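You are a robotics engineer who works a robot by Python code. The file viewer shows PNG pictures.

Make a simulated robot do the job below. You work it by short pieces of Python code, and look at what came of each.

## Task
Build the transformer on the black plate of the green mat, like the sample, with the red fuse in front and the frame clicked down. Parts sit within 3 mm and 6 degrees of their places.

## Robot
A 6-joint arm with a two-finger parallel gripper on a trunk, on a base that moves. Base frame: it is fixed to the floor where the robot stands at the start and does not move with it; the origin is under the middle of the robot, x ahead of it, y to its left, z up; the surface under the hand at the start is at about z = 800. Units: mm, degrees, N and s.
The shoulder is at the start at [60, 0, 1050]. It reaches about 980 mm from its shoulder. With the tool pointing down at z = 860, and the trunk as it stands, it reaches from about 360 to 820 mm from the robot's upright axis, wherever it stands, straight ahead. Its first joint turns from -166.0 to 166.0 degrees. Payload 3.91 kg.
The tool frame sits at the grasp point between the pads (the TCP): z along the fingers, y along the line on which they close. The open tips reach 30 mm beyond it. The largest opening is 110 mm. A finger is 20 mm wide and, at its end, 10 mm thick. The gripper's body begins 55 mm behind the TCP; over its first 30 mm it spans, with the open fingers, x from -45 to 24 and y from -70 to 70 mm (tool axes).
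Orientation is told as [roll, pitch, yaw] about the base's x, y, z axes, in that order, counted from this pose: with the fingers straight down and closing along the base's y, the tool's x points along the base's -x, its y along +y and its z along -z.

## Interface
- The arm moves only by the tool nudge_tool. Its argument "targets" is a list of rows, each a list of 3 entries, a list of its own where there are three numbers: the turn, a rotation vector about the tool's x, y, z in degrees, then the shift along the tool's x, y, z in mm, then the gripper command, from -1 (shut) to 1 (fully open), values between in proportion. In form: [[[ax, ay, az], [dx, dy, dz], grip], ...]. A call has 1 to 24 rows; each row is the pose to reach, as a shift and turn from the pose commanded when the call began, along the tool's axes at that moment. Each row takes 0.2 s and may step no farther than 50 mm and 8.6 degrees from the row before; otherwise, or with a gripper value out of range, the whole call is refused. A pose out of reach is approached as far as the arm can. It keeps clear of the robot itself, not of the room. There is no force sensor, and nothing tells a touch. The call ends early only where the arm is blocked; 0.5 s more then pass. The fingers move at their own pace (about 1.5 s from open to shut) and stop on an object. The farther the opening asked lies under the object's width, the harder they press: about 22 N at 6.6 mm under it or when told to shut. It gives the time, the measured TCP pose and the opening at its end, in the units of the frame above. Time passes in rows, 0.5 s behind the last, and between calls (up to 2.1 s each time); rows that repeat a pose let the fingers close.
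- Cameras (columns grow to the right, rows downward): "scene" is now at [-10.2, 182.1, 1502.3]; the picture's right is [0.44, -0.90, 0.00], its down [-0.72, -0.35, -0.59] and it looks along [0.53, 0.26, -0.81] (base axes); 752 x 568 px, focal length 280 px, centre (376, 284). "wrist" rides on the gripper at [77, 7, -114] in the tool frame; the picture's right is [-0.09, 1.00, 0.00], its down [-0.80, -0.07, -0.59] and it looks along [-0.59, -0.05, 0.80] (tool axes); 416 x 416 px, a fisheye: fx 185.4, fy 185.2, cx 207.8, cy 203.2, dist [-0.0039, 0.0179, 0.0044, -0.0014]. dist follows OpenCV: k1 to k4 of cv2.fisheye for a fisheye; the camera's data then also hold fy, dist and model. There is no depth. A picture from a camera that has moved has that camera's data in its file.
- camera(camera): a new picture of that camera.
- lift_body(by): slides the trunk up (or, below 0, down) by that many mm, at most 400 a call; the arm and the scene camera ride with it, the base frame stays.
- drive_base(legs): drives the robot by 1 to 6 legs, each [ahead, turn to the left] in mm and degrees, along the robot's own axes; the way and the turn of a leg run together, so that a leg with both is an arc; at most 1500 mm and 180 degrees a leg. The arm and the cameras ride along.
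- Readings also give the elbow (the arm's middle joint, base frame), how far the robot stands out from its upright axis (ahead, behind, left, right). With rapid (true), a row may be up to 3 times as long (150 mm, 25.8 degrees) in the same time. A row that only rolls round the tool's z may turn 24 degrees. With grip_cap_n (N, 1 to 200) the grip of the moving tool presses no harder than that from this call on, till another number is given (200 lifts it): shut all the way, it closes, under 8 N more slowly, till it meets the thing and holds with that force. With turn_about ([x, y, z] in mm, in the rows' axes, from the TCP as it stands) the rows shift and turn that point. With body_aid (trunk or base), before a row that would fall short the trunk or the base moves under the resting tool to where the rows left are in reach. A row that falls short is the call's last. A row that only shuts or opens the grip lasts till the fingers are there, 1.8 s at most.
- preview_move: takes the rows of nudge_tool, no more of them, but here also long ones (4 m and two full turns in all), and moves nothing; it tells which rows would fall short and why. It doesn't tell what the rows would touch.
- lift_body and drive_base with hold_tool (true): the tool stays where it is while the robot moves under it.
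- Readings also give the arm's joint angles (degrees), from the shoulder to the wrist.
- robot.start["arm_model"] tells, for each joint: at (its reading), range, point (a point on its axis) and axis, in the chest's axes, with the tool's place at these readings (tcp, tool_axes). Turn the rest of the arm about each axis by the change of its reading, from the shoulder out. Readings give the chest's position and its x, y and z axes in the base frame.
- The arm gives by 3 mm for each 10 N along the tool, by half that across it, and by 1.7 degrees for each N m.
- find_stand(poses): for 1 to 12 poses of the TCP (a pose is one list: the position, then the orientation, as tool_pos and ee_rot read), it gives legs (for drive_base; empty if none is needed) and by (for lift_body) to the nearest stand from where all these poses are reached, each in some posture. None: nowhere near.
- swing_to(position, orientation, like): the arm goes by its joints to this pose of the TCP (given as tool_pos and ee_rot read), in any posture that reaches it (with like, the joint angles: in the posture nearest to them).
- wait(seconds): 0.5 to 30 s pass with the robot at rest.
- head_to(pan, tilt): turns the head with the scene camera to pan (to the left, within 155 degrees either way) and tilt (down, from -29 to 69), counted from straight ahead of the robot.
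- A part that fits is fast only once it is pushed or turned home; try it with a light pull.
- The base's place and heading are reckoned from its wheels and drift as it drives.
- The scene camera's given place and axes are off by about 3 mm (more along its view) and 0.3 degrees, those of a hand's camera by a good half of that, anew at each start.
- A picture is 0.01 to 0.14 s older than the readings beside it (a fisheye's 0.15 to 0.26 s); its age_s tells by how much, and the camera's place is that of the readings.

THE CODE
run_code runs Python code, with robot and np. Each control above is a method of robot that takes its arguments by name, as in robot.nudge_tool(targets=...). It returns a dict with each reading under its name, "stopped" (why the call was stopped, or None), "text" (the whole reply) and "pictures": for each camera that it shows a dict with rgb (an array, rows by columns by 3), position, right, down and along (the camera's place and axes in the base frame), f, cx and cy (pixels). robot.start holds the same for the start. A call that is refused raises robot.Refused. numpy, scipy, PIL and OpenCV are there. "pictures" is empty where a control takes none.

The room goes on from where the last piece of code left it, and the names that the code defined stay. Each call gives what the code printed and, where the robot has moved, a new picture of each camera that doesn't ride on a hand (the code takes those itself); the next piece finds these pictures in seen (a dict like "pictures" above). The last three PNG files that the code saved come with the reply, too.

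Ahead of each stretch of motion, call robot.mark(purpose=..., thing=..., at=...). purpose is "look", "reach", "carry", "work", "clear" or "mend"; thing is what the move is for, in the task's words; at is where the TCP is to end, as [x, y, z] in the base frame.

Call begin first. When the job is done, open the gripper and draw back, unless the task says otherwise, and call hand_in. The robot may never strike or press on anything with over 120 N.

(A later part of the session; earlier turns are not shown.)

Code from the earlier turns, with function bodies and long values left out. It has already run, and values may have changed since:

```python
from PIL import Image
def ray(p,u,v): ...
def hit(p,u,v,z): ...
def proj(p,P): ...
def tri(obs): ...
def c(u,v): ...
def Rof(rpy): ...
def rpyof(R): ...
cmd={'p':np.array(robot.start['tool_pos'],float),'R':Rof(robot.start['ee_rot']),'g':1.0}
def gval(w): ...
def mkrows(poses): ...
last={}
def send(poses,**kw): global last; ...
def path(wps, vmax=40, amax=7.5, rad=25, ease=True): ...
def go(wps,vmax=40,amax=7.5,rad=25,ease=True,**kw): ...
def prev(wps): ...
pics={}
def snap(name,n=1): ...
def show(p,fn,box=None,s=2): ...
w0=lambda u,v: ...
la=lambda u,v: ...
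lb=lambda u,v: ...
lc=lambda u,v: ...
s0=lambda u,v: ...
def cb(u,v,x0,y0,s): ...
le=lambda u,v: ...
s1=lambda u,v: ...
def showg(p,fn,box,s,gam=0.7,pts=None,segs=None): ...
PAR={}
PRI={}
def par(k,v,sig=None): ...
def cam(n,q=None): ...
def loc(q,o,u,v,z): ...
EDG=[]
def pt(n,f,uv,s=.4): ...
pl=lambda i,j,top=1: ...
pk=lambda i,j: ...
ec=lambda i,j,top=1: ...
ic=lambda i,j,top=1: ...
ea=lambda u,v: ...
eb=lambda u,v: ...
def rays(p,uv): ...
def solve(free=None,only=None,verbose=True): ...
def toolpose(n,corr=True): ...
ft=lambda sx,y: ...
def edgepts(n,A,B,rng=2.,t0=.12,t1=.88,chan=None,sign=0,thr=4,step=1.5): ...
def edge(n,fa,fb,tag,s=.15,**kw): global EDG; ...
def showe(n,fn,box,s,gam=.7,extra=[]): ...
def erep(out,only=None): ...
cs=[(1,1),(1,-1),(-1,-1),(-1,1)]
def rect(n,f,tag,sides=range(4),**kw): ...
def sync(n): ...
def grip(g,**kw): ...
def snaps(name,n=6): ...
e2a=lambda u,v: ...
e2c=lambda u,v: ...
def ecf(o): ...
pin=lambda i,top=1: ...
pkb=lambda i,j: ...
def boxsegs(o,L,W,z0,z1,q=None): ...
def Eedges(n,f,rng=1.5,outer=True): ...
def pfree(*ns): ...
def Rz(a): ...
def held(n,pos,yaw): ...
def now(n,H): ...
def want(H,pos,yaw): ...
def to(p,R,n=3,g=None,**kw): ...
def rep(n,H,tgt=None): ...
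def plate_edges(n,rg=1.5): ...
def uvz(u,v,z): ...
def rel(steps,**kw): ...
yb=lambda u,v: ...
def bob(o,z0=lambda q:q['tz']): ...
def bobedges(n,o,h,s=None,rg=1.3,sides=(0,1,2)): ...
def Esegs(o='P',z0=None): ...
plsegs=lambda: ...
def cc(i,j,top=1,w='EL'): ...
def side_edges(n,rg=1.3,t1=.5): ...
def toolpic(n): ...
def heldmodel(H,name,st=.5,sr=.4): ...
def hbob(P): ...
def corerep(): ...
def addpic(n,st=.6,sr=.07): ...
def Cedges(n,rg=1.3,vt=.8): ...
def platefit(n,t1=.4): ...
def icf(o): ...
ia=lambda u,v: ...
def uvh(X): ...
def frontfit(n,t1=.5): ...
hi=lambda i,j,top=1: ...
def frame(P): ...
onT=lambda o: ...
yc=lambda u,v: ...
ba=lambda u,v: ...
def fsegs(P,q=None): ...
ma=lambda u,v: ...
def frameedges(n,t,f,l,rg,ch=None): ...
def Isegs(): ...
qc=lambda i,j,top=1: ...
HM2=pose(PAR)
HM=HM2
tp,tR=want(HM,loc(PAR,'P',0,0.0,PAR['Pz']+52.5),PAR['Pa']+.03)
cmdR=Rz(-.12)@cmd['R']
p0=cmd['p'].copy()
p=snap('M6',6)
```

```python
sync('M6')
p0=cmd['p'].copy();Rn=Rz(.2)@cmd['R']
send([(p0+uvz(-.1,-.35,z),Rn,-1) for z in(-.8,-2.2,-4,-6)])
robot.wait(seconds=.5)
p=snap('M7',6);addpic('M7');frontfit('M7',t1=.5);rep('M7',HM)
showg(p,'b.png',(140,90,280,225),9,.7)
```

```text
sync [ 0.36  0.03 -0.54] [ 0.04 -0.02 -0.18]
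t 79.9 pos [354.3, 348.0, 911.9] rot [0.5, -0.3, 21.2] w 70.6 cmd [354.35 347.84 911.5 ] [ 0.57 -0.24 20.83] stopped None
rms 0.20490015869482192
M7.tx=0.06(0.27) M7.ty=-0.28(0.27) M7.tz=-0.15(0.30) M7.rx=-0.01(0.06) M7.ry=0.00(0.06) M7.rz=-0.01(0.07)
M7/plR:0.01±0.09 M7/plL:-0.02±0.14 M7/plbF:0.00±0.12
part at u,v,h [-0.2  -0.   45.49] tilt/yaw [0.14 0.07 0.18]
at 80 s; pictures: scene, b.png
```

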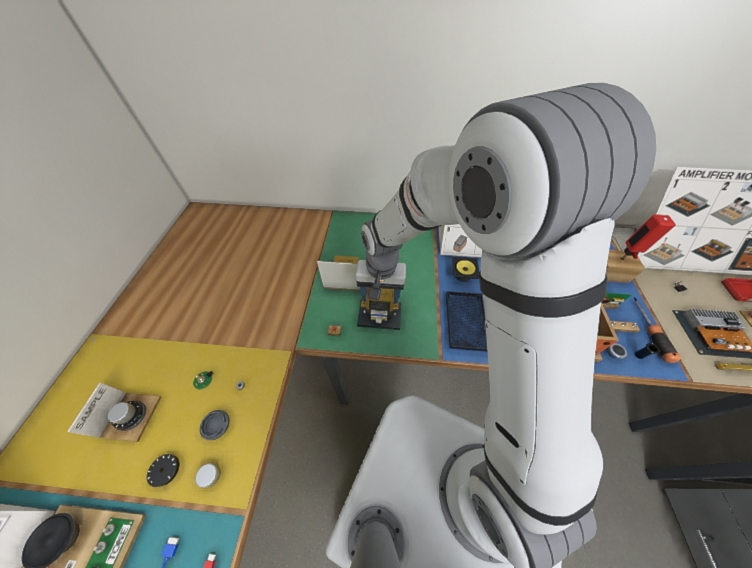

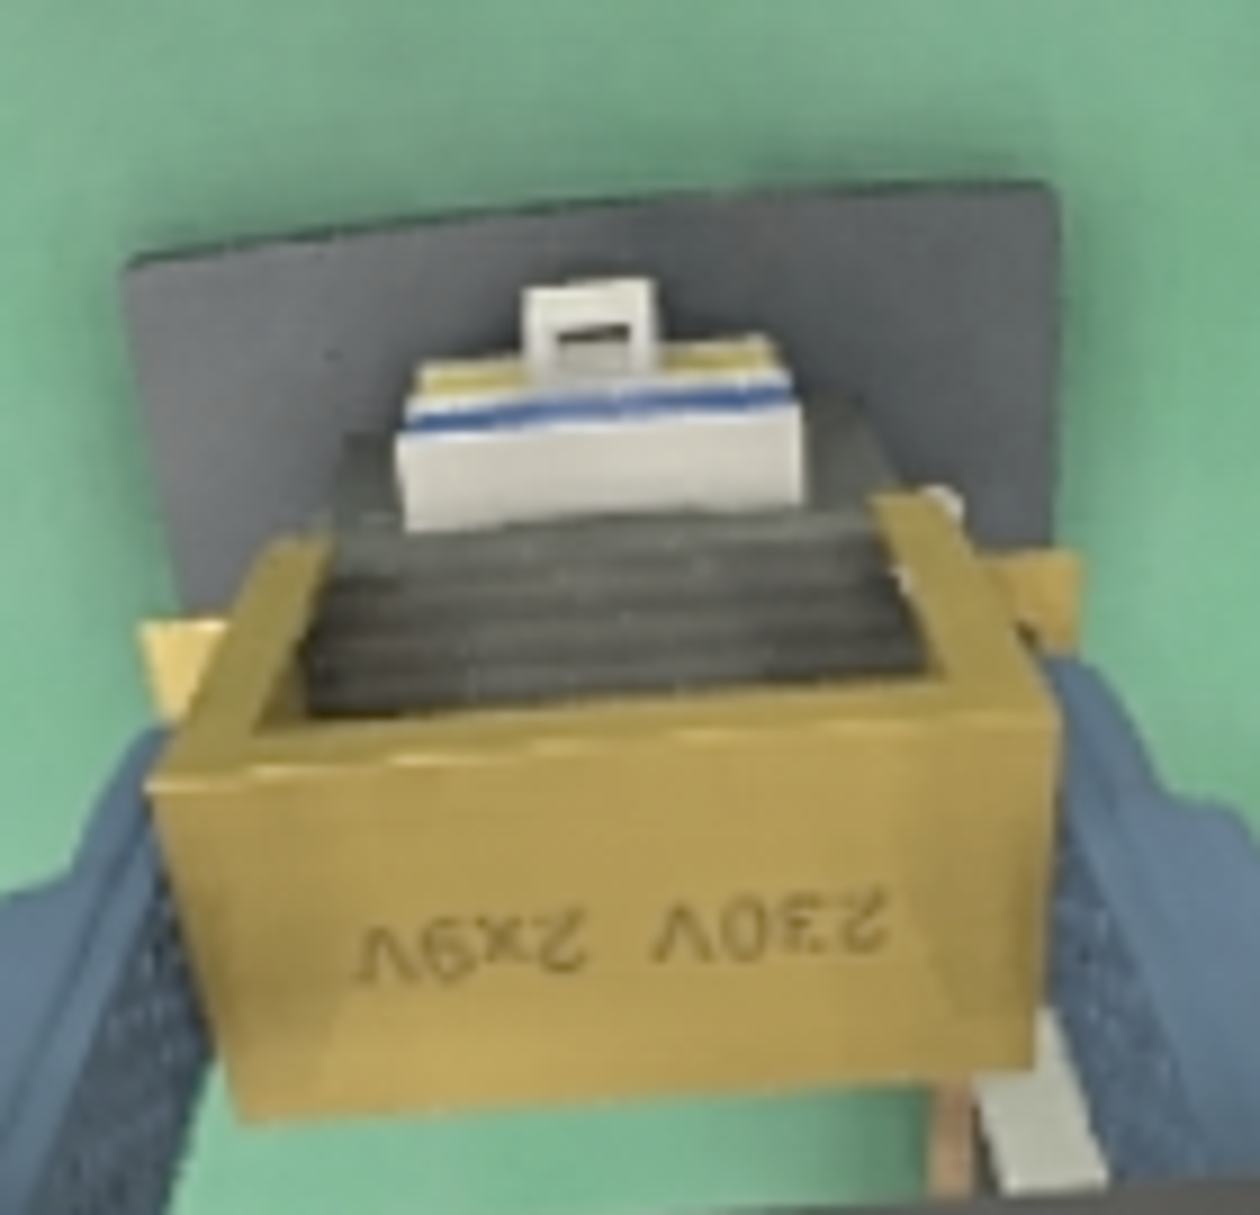

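```python
sync('M7')
rel([(.25,.2,-2),(.25,.2,-5),(.25,.2,-8.5),(.25,.2,-12)])
p=snap('M8',4);addpic('M8');frontfit('M8',t1=.48);rep('M8',HM)
showg(p,'b.png',(140,90,280,225),9,.7)
```

```text
sync [-0.03  0.24  0.08] [-0.03  0.02  0.33]
t 81.5 pos [355.5, 346.9, 899.6] rot [0.5, -0.3, 21.2] w 70.6 cmd [354.6  347.92 899.58] [ 0.54 -0.21 21.16] stopped None
rms 0.5758479744614634
M8.tx=-0.61(0.27) M8.ty=-1.10(0.29) M8.tz=2.85(0.32) M8.rx=-0.04(0.07) M8.ry=0.01(0.07) M8.rz=-0.01(0.07)
M8/plR:-0.09±0.17 M8/plL:0.07±0.14 M8/plbF:0.03±0.09
part at u,v,h [ 0.6  -0.45 36.46] tilt/yaw [ 0.17 -0.06  0.17]
at 82 s; pictures: scene, b.png
```

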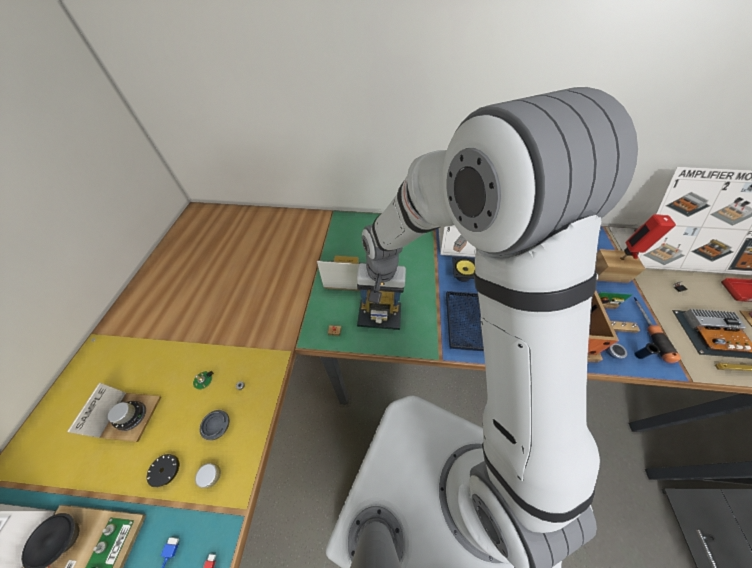

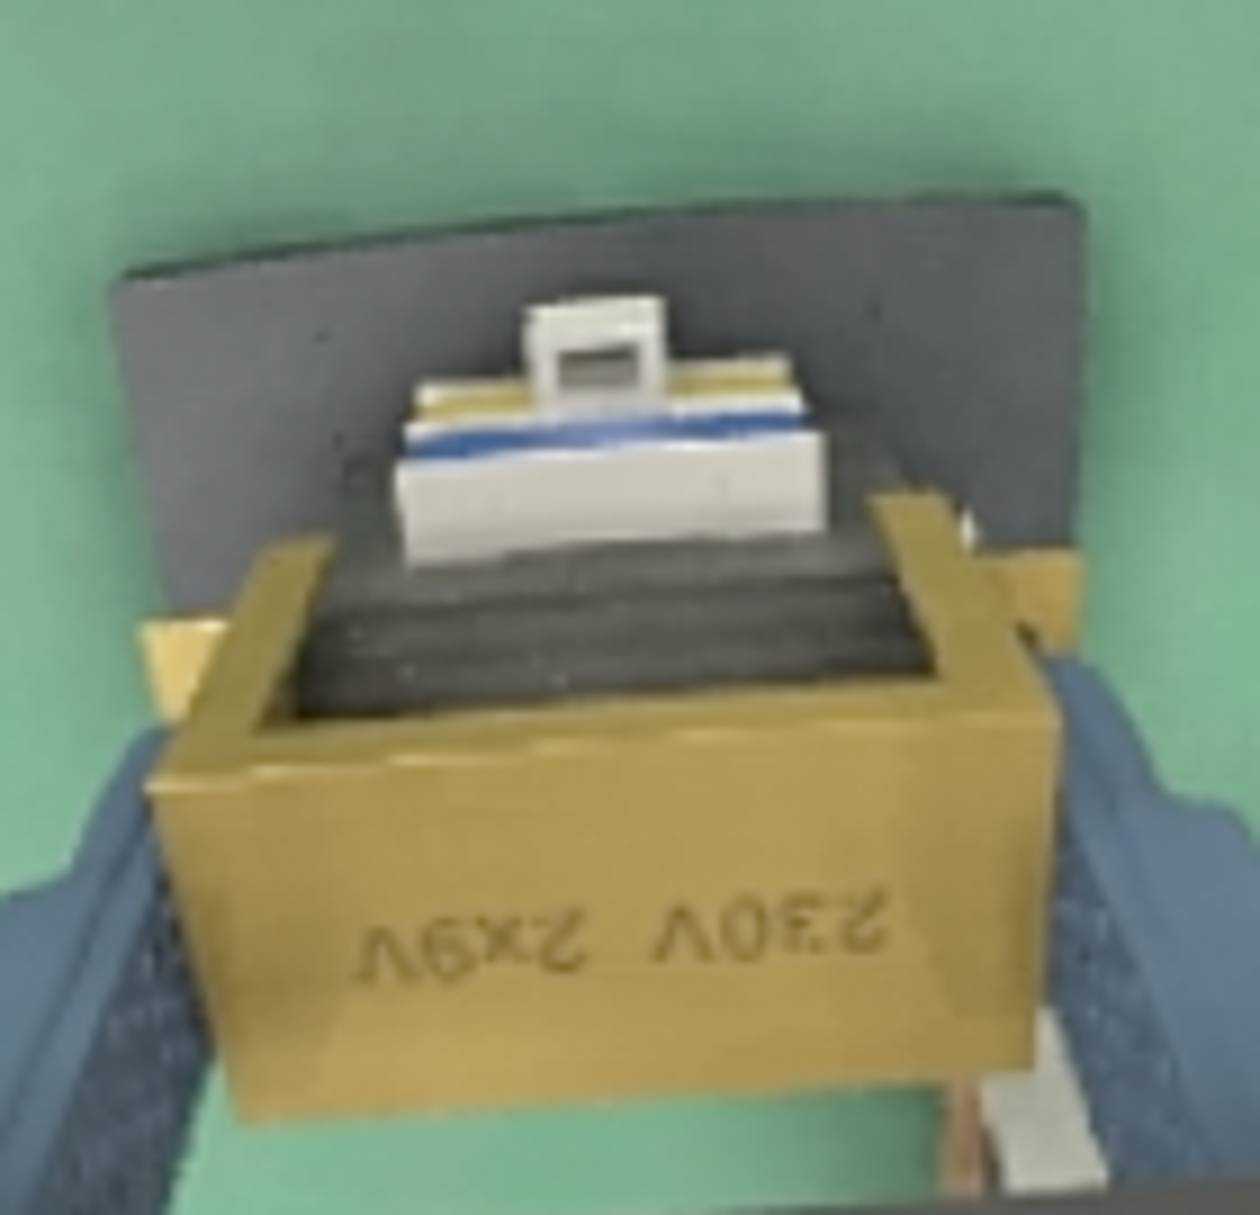

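```python
rel([(-.1,.1,-4),(-.1,.1,-11),(-.1,.1,-18),(-.1,.1,-22),(-.1,.1,-23.5)])
robot.wait(seconds=.5)
p=snap('M9',6);addpic('M9');frontfit('M9',t1=.4);rep('M9',HM)
showg(p,'b.png',(130,90,290,225),8,.7)
```

```text
t 82.8 pos [354.7, 347.9, 877.3] rot [0.5, -0.3, 21.2] w 70.6 cmd [354.65 348.05 876.08] [ 0.54 -0.21 21.16] stopped None
rms 0.2838171088459381
M9.tx=-0.79(0.25) M9.ty=-0.42(0.24) M9.tz=-0.13(0.23) M9.rx=-0.02(0.07) M9.ry=0.03(0.07) M9.rz=-0.00(0.07)
M9/plR:-0.00±0.13 M9/plL:0.00±0.17 M9/plbF:0.03±0.14
part at u,v,h [ 0.2   0.36 10.11] tilt/yaw [0.17 0.07 0.27]
at 83 s; pictures: scene, b.png
```

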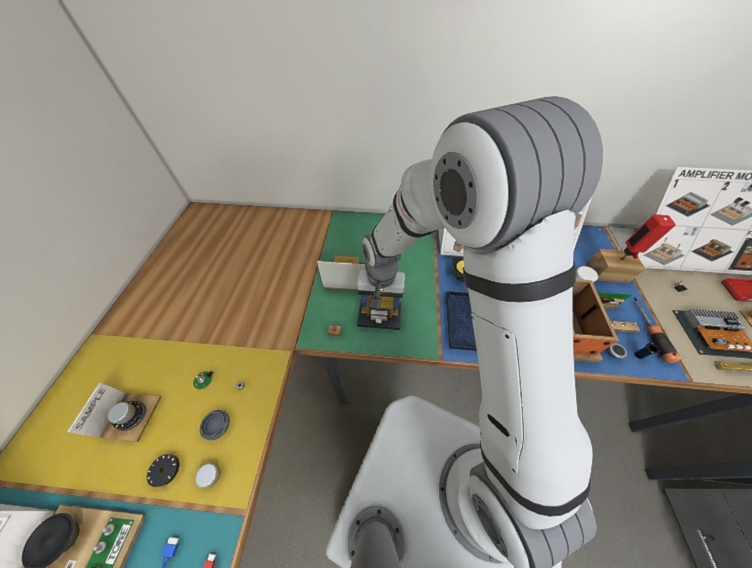

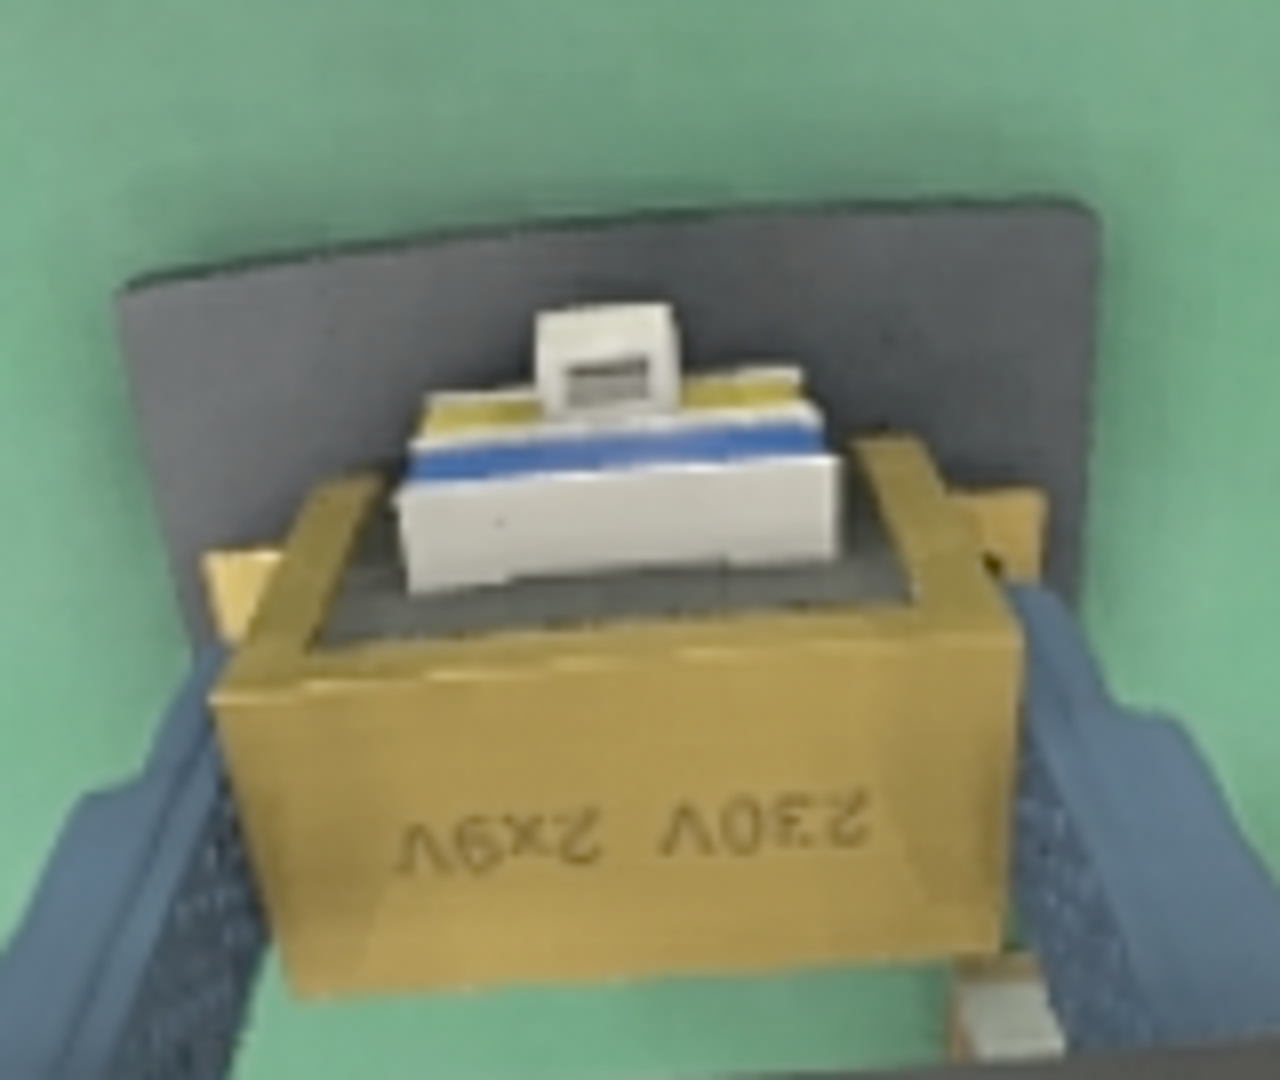

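```python
sync('M9')
robot.mark(purpose='work',thing='frame',at=[354.4,348,866])
rel([(-.15,-.3,-2),(-.15,-.3,-4.5),(-.15,-.3,-7.5),(-.15,-.3,-10.5),(-.15,-.3,-13.1)])
robot.wait(seconds=.5)
def framecheck(n):
    p=snap(n,6);addpic(n,st=.9);frontfit(n,t1=.36)
    pose,P_,fk=heldmodel(HM,'hm',1.,.6);ht,hf,hh,hl=frame(P_);tn=toolpic(n)
    for rg in(2.5,1.3):
        frameedges(tn,ht,hf,hl,rg);EDG[:]=[e for e in EDG if not(e[0]==tn and e[4]=='tF')]
        solve(fk,only=[tn],verbose=rg<2)
    H2=pose(PAR);print('as held before');rep(n,HM);print('as seen');rep(n,H2)
    a,R=toolpose(n);print('tool minus command',a-cmd['p'])
    showg(p,'b.png',(130,90,290,225),8,.7);return H2
H2=framecheck('M10')
```

```text
sync [ 0.16 -0.24  0.12] [0.03 0.   0.09]
t 84.4 pos [355.2, 349.0, 865.4] rot [0.2, -0.3, 21.2] w 70.6 cmd [354.48 347.84 863.1 ] [ 0.57 -0.21 21.26] stopped None
rms 0.26663621922114783
M10.tx=-0.42(0.24) M10.ty=0.16(0.24) M10.tz=-1.10(0.23) M10.rx=0.01(0.07) M10.ry=0.01(0.07) M10.rz=-0.01(0.07)
M10/plR:0.02±0.12 M10/plL:-0.02±0.17 M10/plbF:0.01±0.13
rms 0.3624380037313451
hmtx=0.15(0.07) hmty=-0.03(0.05) hmtz=-0.07(0.12) hmrx=0.04(0.09) hmry=0.25(0.11) hmrz=0.00(0.08)
as held before
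part at u,v,h [-0.17 -0.    0.17] tilt/yaw [-0.13  0.14  0.23]
as seen
part at u,v,h [-0.14 -0.15  0.24] tilt/yaw [-0.18  0.38  0.23]
tool minus command [-0.18  0.49  3.17]
at 85 s; pictures: scene, b.png
```

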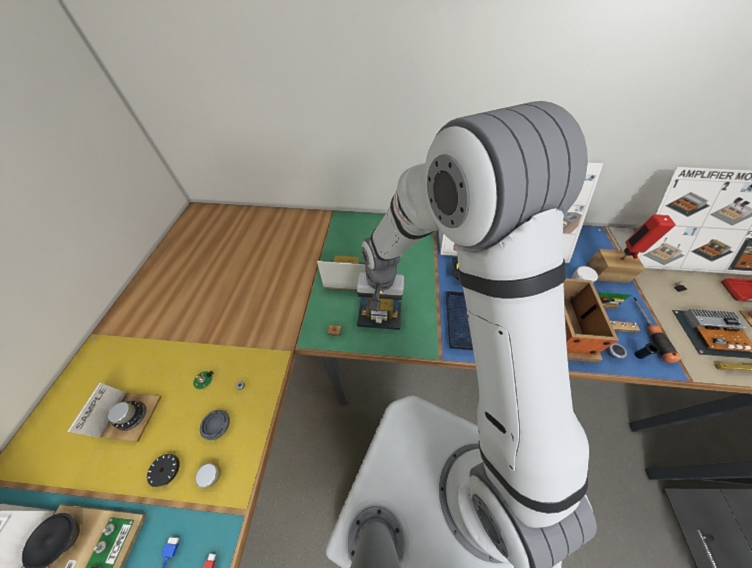

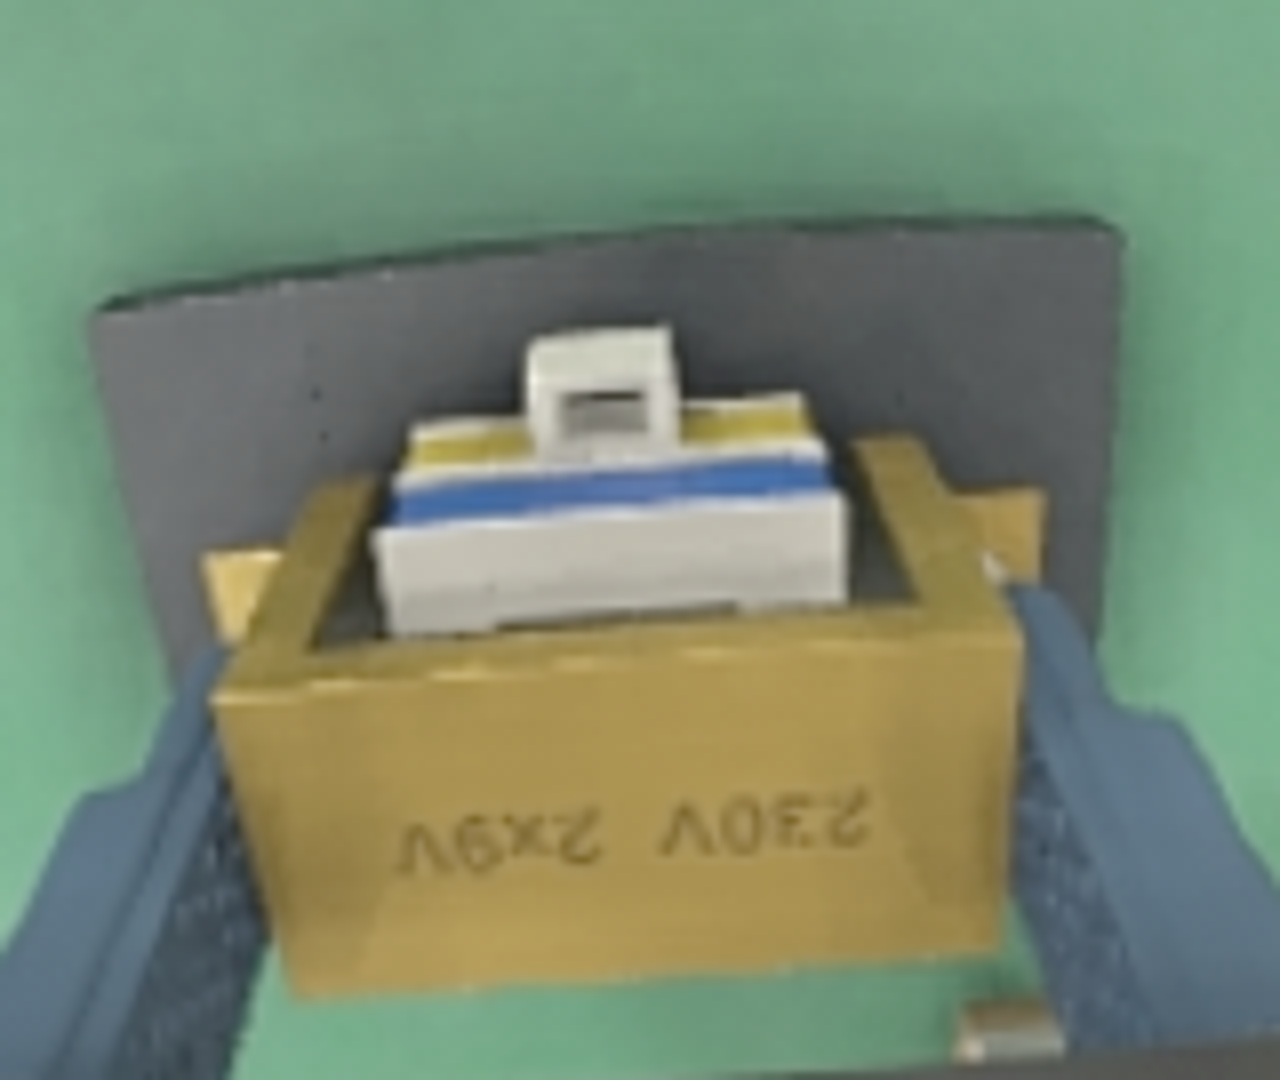

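```python
rel([(0,0,-2.5),(0,0,-5),(0,0,-5)])
H2=framecheck('M11')
rel([(0,0,4),(0,0,8),(0,0,10.3)])
robot.wait(seconds=.5)
H2=framecheck('M12')
```

```text
t 85.6 pos [355.2, 349.0, 865.2] rot [0.4, -0.5, 21.3] w 70.7 cmd [354.48 347.84 858.1 ] [ 0.57 -0.21 21.26] stopped None
rms 0.29279673335676204
M11.tx=-1.50(0.24) M11.ty=-0.98(0.24) M11.tz=0.38(0.22) M11.rx=-0.01(0.07) M11.ry=0.02(0.07) M11.rz=-0.01(0.07)
M11/plR:-0.02±0.11 M11/plL:0.01±0.17 M11/plbF:0.02±0.10
rms 0.3684375562269547
hmtx=0.19(0.07) hmty=-0.03(0.05) hmtz=-0.09(0.12) hmrx=0.04(0.09) hmry=0.27(0.11) hmrz=0.01(0.08)
as held before
part at u,v,h [-0.12  0.03  0.23] tilt/yaw [-0.07 -0.14  0.17]
as seen
part at u,v,h [-0.09 -0.16  0.32] tilt/yaw [-0.11  0.14  0.17]
tool minus command [-0.37  0.3   8.22]
t 86.4 pos [355.2, 349.0, 865.0] rot [0.4, -0.6, 21.3] w 70.6 cmd [354.48 347.84 868.4 ] [ 0.57 -0.21 21.26] stopped None
rms 0.27893110014091205
M12.tx=-1.28(0.24) M12.ty=-0.72(0.24) M12.tz=0.01(0.22) M12.rx=-0.01(0.07) M12.ry=0.02(0.07) M12.rz=-0.01(0.07)
M12/plR:-0.01±0.11 M12/plL:0.00±0.18 M12/plbF:0.02±0.12
rms 0.33704824486793483
hmtx=0.49(0.07) hmty=-0.18(0.05) hmtz=-0.43(0.12) hmrx=0.22(0.09) hmry=0.56(0.11) hmrz=-0.03(0.08)
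as held before
part at u,v,h [-0.33  0.4  -0.25] tilt/yaw [-0.04 -0.21  0.2 ]
as seen
part at u,v,h [-0.14 -0.1   0.18] tilt/yaw [-0.26  0.36  0.22]
tool minus command [-0.15  0.58 -2.56]
at 87 s; pictures: scene, b.png
```

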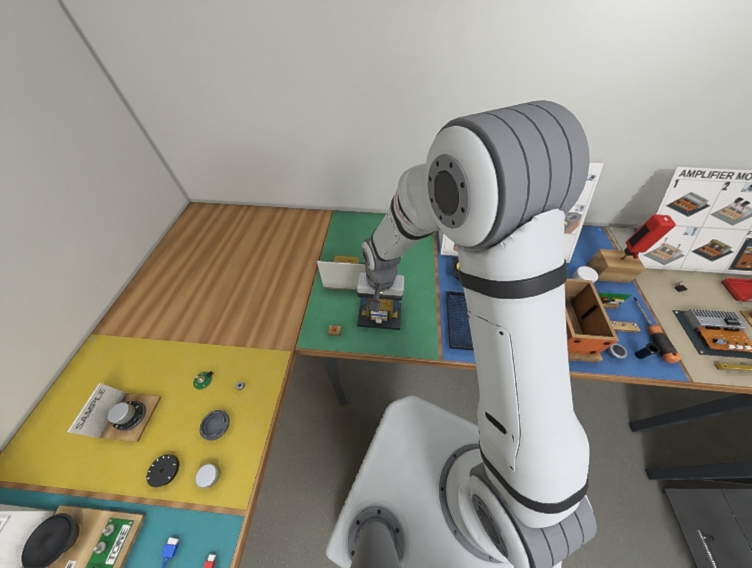

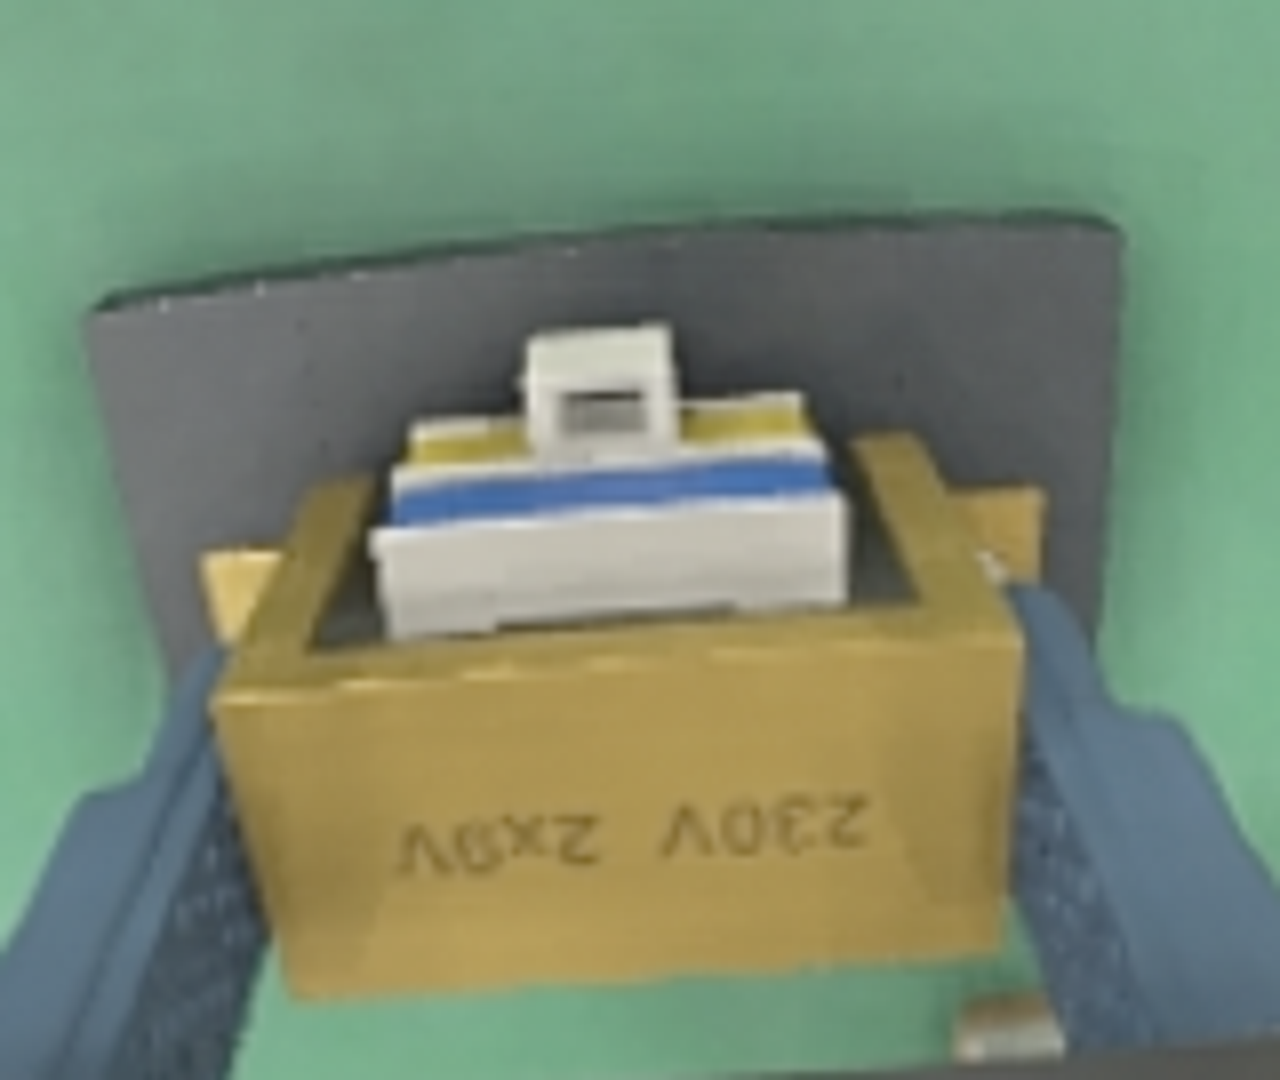

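```python
im=Image.new('RGB',(1400,1100))
def crop(n,box,s,gam=.8):
    a=(255*(pics[n]['rgb']/255.)**gam).astype(np.uint8);i=Image.fromarray(a).crop(box);return i.resize((i.width*s,i.height*s),Image.BICUBIC)
im.paste(crop('E2',(125,52,175,92),14),(0,0));im.paste(crop('E4',(180,107,230,147),14),(700,0))
im.paste(crop('L1',(290,135,325,163),20),(0,560));im.paste(crop('E3',(182,100,229,136),15),(700,560));im.save('a.png')
crop('Y1',(283,150,323,200),24).save('b.png')
crop('M12',(190,122,222,152),36,1.).save('c.png')
```

```text
at 87 s; pictures: a.png, b.png, c.png
```

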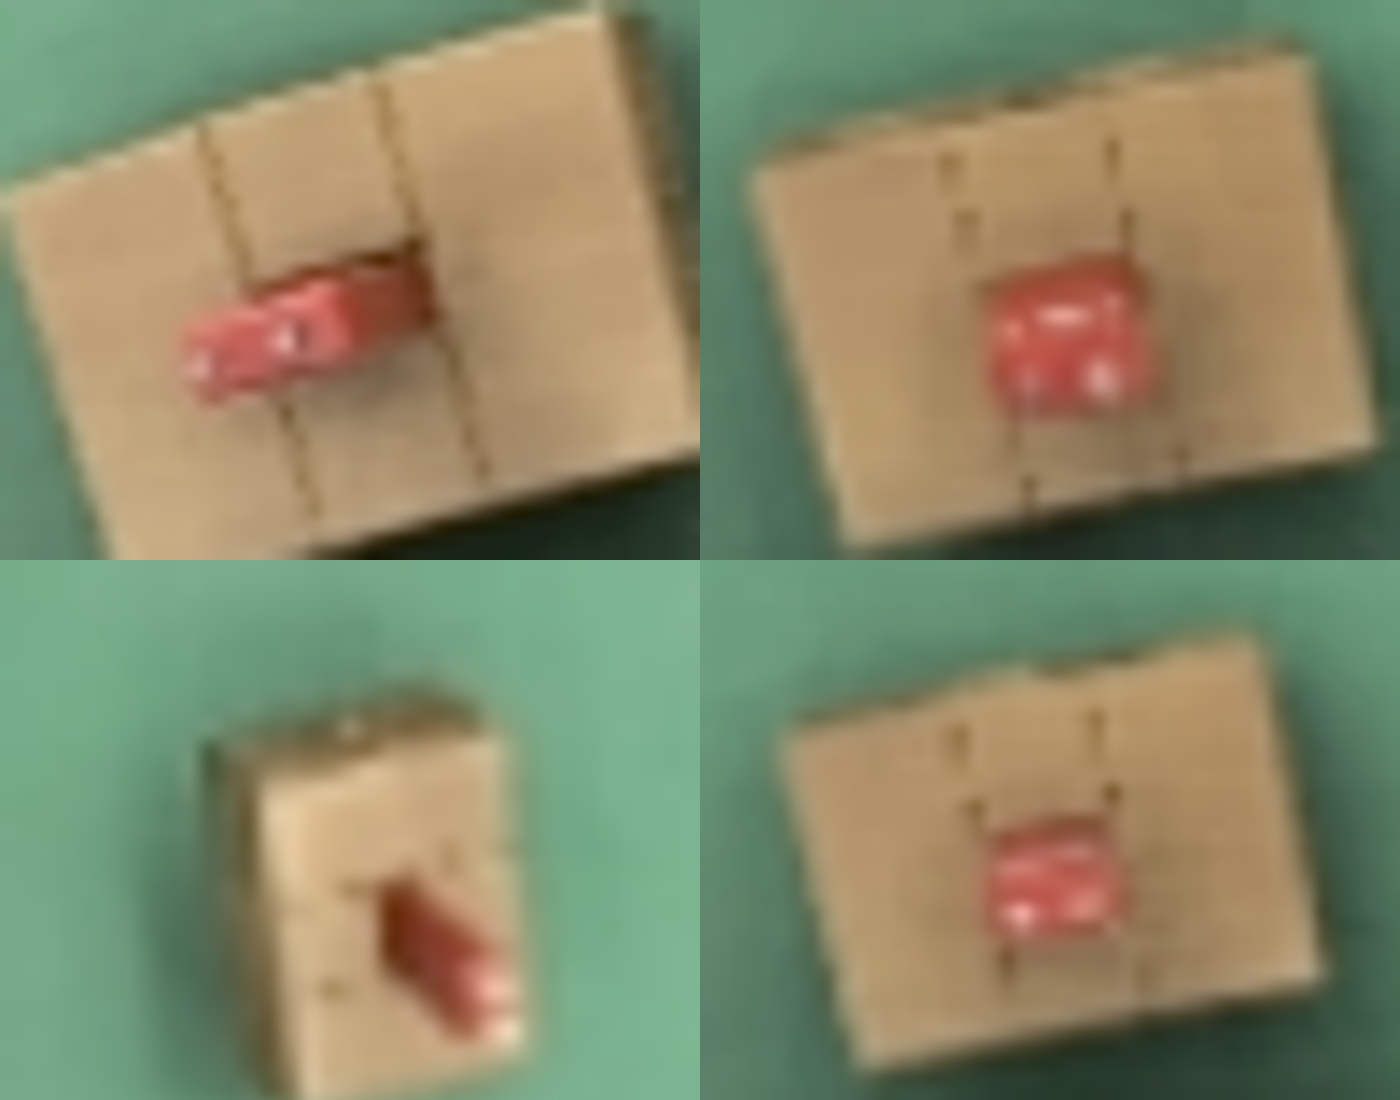

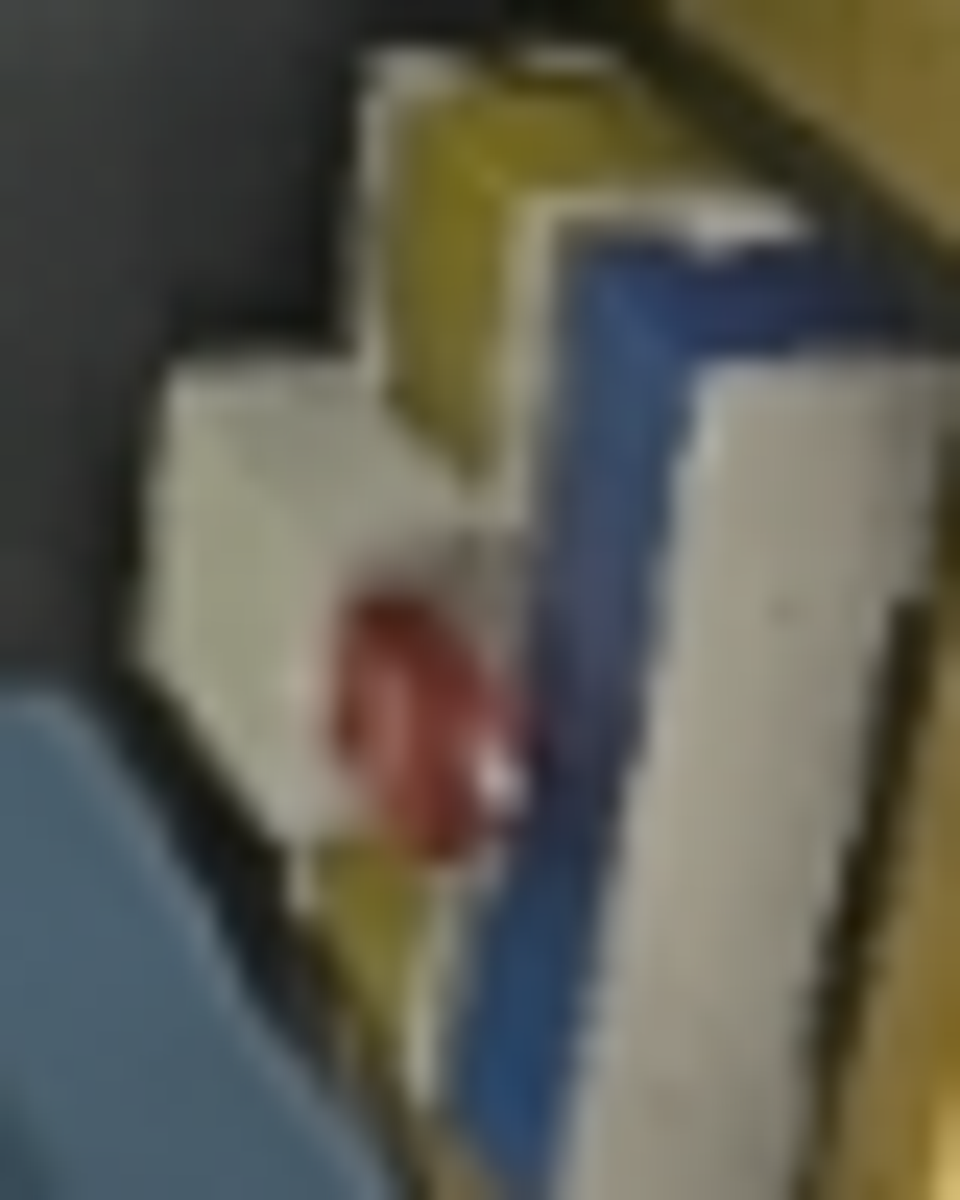

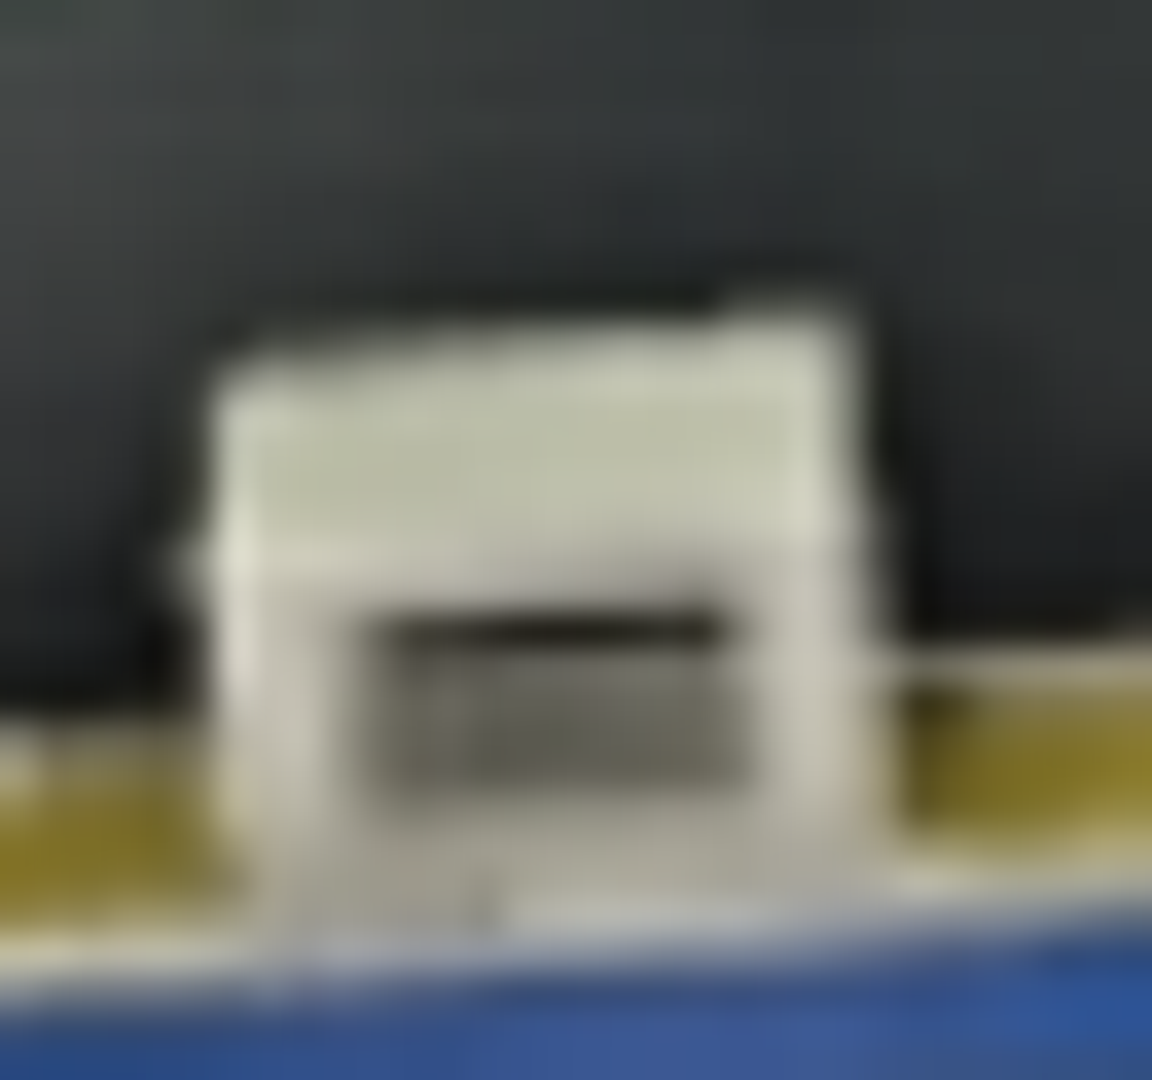

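```python
for k,v in dict(Ux=254,Uy=436,Ua=21,UL=32,UW=22,UH=12,FU=9,FV=4,FZ=26).items():par(k,v)
ub=lambda i,j,t=1:(lambda q:loc(q,'U',i*q['UL']/2,j*q['UW']/2,q['tz']+t*q['UH']))
uf=lambda i,j,t=1:(lambda q:loc(q,'U',i*q['FU']/2,j*q['FV']/2,q['tz']+(q['FZ'] if t else q['UH'])))
for f,uv in [(ub(1,-1),(0,200)),(ub(-1,-1),(603,2)),(uf(1,-1),(178,325)),(uf(1,1),(197,405)),(uf(-1,-1),(342,275)),(uf(-1,1),(362,362)),(uf(-1,-1,0),(425,258)),(uf(-1,1,0),(440,322))]:pt('E2',f,cb(*uv,125,52,14),.4)
pt('E2',ub(1,1),e2a(495,105),.4)
for f,uv in [(ub(1,-1),(748,175)),(ub(-1,-1),(1312,55)),(ub(-1,1),(1378,443)),(ub(1,1),(845,552)),(uf(1,-1,0),(985,285)),(uf(-1,-1,0),(1135,255)),(uf(1,1),(1000,420)),(uf(-1,1),(1155,395))]:pt('E4',f,cb(uv[0]-700,uv[1],180,107,14),.4)
for f,uv in [(ub(1,-1),(780,735)),(ub(-1,-1),(1258,630)),(ub(-1,1),(1328,982)),(ub(1,1),(860,1075))]:pt('E3',f,cb(uv[0]-700,uv[1]-560,182,100,15),.4)
for f,uv in [(ub(1,1),(260,790)),(ub(1,-1),(505,730)),(ub(-1,-1),(528,1055)),(uf(1,1,0),(378,890)),(uf(-1,1),(460,1045)),(uf(-1,-1),(520,1030))]:pt('L1',f,cb(uv[0],uv[1]-560,290,135,20),.4)
for f,uv in [(ub(1,-1),(185,262)),(ub(-1,-1),(688,145)),(ub(-1,1),(768,505)),(ub(1,1),(270,612))]:pt('E1',f,cb(*uv,145,50,16),.4)
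uk=['Ux','Uy','Ua','UL','UW','UH','FU','FV','FZ']
out,sd=solve(uk+pfree('E4')+['Gx','Gy'],only=['E1','E2','E3','E4','L1'],verbose=2)
# socket
c0=loc(PAR,'P',0,-29.5,0)
for k,v in dict(Vx=c0[0],Vy=c0[1],Va=PAR['Pa'],VH=22.4,VU=9.5,VV=4.6).items():par(k,v)
PRI['Va']=(PAR['Pa']+.15,.4)
sl=lambda i,j:(lambda q:loc(q,'V',i*q['VU']/2,j*q['VV']/2,q['Pz']+q['VH']))
for f,uv in [(sl(-1,-1),(190,210)),(sl(-1,1),(258,203)),(sl(1,1),(278,325)),(sl(1,-1),(212,330))]:pt('I1',f,ia(*uv),.3)
for n in ('I3','I4','I5','M7','M9','M10','M11','M12'):
    for rg in (1.5,):rect(n,sl,'sl',rng=rg,t0=.25,t1=.75,step=1,chan=(1,1,1),s=.25)
out,sd=solve(['Vx','Vy','Va','VH','VU','VV'],only=['I1','I3','I4','I5','M7','M9','M10','M11','M12']);erep(out,['I1','I3','I4','I5','M7','M9','M10','M11','M12']);print(uvh([PAR['Vx'],PAR['Vy'],0]))
# sample fuse height: sample frame from its pin, plate and socket
cY=cam('Y1');sb=lambda u,v:cb(u,v,283,150,24);sa=lambda u,v:cb(u,v,265,100,10)
for k,v in dict(Xx=440,Xy=500,Xa=201,Xz=815,XF=32).items():par(k,v)
xs=lambda u,v,z:(lambda q:loc(q,'X',u,v,q['Xz']+z))
for f,uv in [(xs(-35.5,-17.4,53.2),(660,575)),(xs(-35.5,17.4,53.2),(958,568)),(xs(35.5,-17.4,53.2),(525,1160)),(xs(-60,-42,0),(170,138)),(xs(-51,-10.5,1.5),(462,240)),(xs(-51,10.5,1.5),(625,240)),(xs(-21.5,-25.6,38),(470,650)),(xs(21.5,-25.6,38),(412,1040))]:pt('Y1',f,sa(*uv),.5)
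out,sd=solve(['Xx','Xy','Xa','Xz'],only=['Y1'])
segs=[]
for z in (22.4,32):
    P4=[xs(i*4.4,-29.8+j*2,z)(PAR) for i,j in cs];segs+=[(P4[i],P4[(i+1)%4]) for i in range(4)]
showg(cY,'b.png',(283,150,323,200),24,.8,segs=segs)
```

```text
rms 0.5346222042094447
Ux=253.13(0.09) Uy=438.69(0.10) Ua=20.88(0.27) UL=32.36(0.20) UW=24.18(0.21) UH=10.70(0.41) FU=8.29(0.20) FV=4.12(0.20) FZ=25.37(0.44) E4.tx=0.23(0.21) E4.ty=-0.26(0.22) E4.tz=0.20(0.16) E4.rx=-0.03(0.07) E4.ry=-0.02(0.07) E4.rz=-0.00(0.07) Gx=291.10(0.17) Gy=446.40(0.17)
rms 0.5185993529294693
Vx=327.11(0.08) Vy=337.89(0.05) Va=20.85(0.37) VH=21.55(0.28) VU=8.98(0.08) VV=4.77(0.08)
I1/oR:0.17±0.67 I1/oF:0.28±0.43 I1/oL:0.06±0.17 I1/oB:0.23±0.30 I1/obL:-0.00±0.10 I1/plR:0.00±0.13 I1/plF:-0.04±0.07 I1/plB:-0.01±0.05 I1/CR:0.30±0.14 I1/Ce1:0.12±0.08 I1/Cc1:0.46±0.09 I1/Ce-1:0.19±0.14 I1/Cc-1:-0.59±0.10 I1/CcR:0.57±0.06 I3/plR:0.01±0.13 I3/plL:-0.02±0.17 I3/plbF:0.00±0.09 I4/plR:-0.03±0.13 I4/plL:0.03±0.15 I4/plbF:0.02±0.10 I5/plR:-0.00±0.14 I5/plL:-0.00±0.15 I5/plbF:0.01±0.07 M7/plR:0.01±0.09 M7/plL:-0.02±0.14 M7/plbF:0.00±0.12 M9/plR:-0.00±0.13 M9/plL:0.00±0.17 M9/plbF:0.03±0.14 M10/plR:0.02±0.12 M10/plL:-0.02±0.17 M10/plbF:0.01±0.13 M11/plR:-0.02±0.11 M11/plL:0.01±0.17 M11/plbF:0.02±0.10 M12/plR:-0.01±0.11 M12/plL:0.00±0.18 M12/plbF:0.02±0.12 I3/slR:0.15±0.08 I3/slF:-0.21±0.07 I3/slL:0.13±0.01 I3/slB:0.03±0.14 I4/slR:0.03±0.19 I4/slF:-0.19±0.05 I4/slL:-0.06±0.03 I4/slB:-0.08±0.24 I5/slR:-0.24±0.18 I5/slF:-0.15±0.07 I5/slL:-0.07±0.01 I5/slB:0.22±0.10 M7/slR:0.28±0.15 M7/slF:0.25±0.78 M7/slL:0.03±0.03 M7/slB:-1.07±0.22 M9/slR:-0.07±0.12 M9/slF:0.01±0.12 M9/slL:0.10±0.05 M9/slB:-0.18±0.23 M10/slR:-0.03±0.12 M10/slF:0.12±0.14 M10/slL:-0.01±0.06 M10/slB:0.04±0.09 M11/slR:-0.05±0.10 M11/slF:-0.00±0.14 M11/slL:0.03±0.04 M11/slB:0.15±0.08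 M12/slR:0.16±0.17 M12/slF:0.20±0.14 M12/slL:-0.03±0.10 M12/slB:0.01±0.08
[  -0.08  -29.47 -809.52]
rms 1.0719623293727203
Xx=438.67(0.79) Xy=502.54(0.29) Xa=201.54(0.42) Xz=817.19(0.98)
at 87 s; pictures: b.png
```

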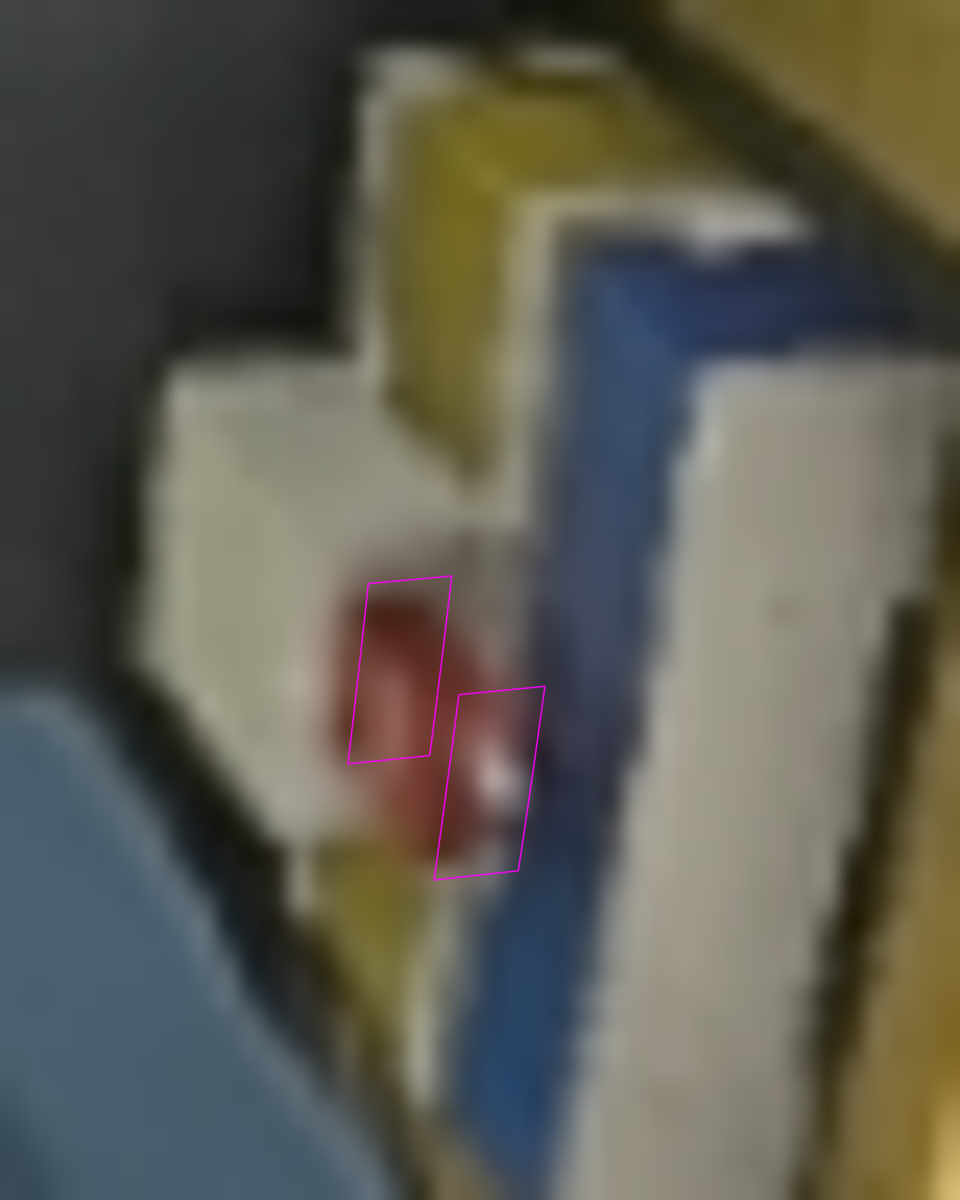

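```python
robot.mark(purpose='clear',thing='frame',at=[354.4,348,910])
rel([(0,0,-2,gval(84))]);grip(gval(84)) if abs(last['gripper_width']-84)>3 else None
g=loc(PAR,'U',0,-7.2,846.5)
robot.mark(purpose='reach',thing='red fuse',at=g.tolist())
go([((354.5,347.9,918),21,None),((g[0],g[1],905),20.9,gval(26)),((g[0],g[1],860),20.9,gval(24))],vmax=28,rad=22)
robot.wait(seconds=.5)
p=snap('F1',6);addpic('F1')
usegs=lambda:[(f(*cs[i])(PAR),f(*cs[(i+1)%4])(PAR)) for i in range(4) for f in(ub,uf)]
showg(cam('F1'),'a.png',(165,130,255,215),12,.8,segs=usegs());showg(p,'b.png',(0,0,416,260),3,.8)
```

```text
t 87.7 pos [355.3, 349.0, 865.9] rot [0.4, -0.6, 21.3] w 84.6 cmd [354.48 347.84 866.4 ] [ 0.57 -0.21 21.26] stopped None
t 90.5 pos [246.6, 437.4, 858.4] rot [-0.2, -0.4, 20.6] w 24.2 cmd [246.4  436.13 860.  ] [ 0.   0.  20.9] stopped None
at 91 s; pictures: scene, a.png, b.png
```

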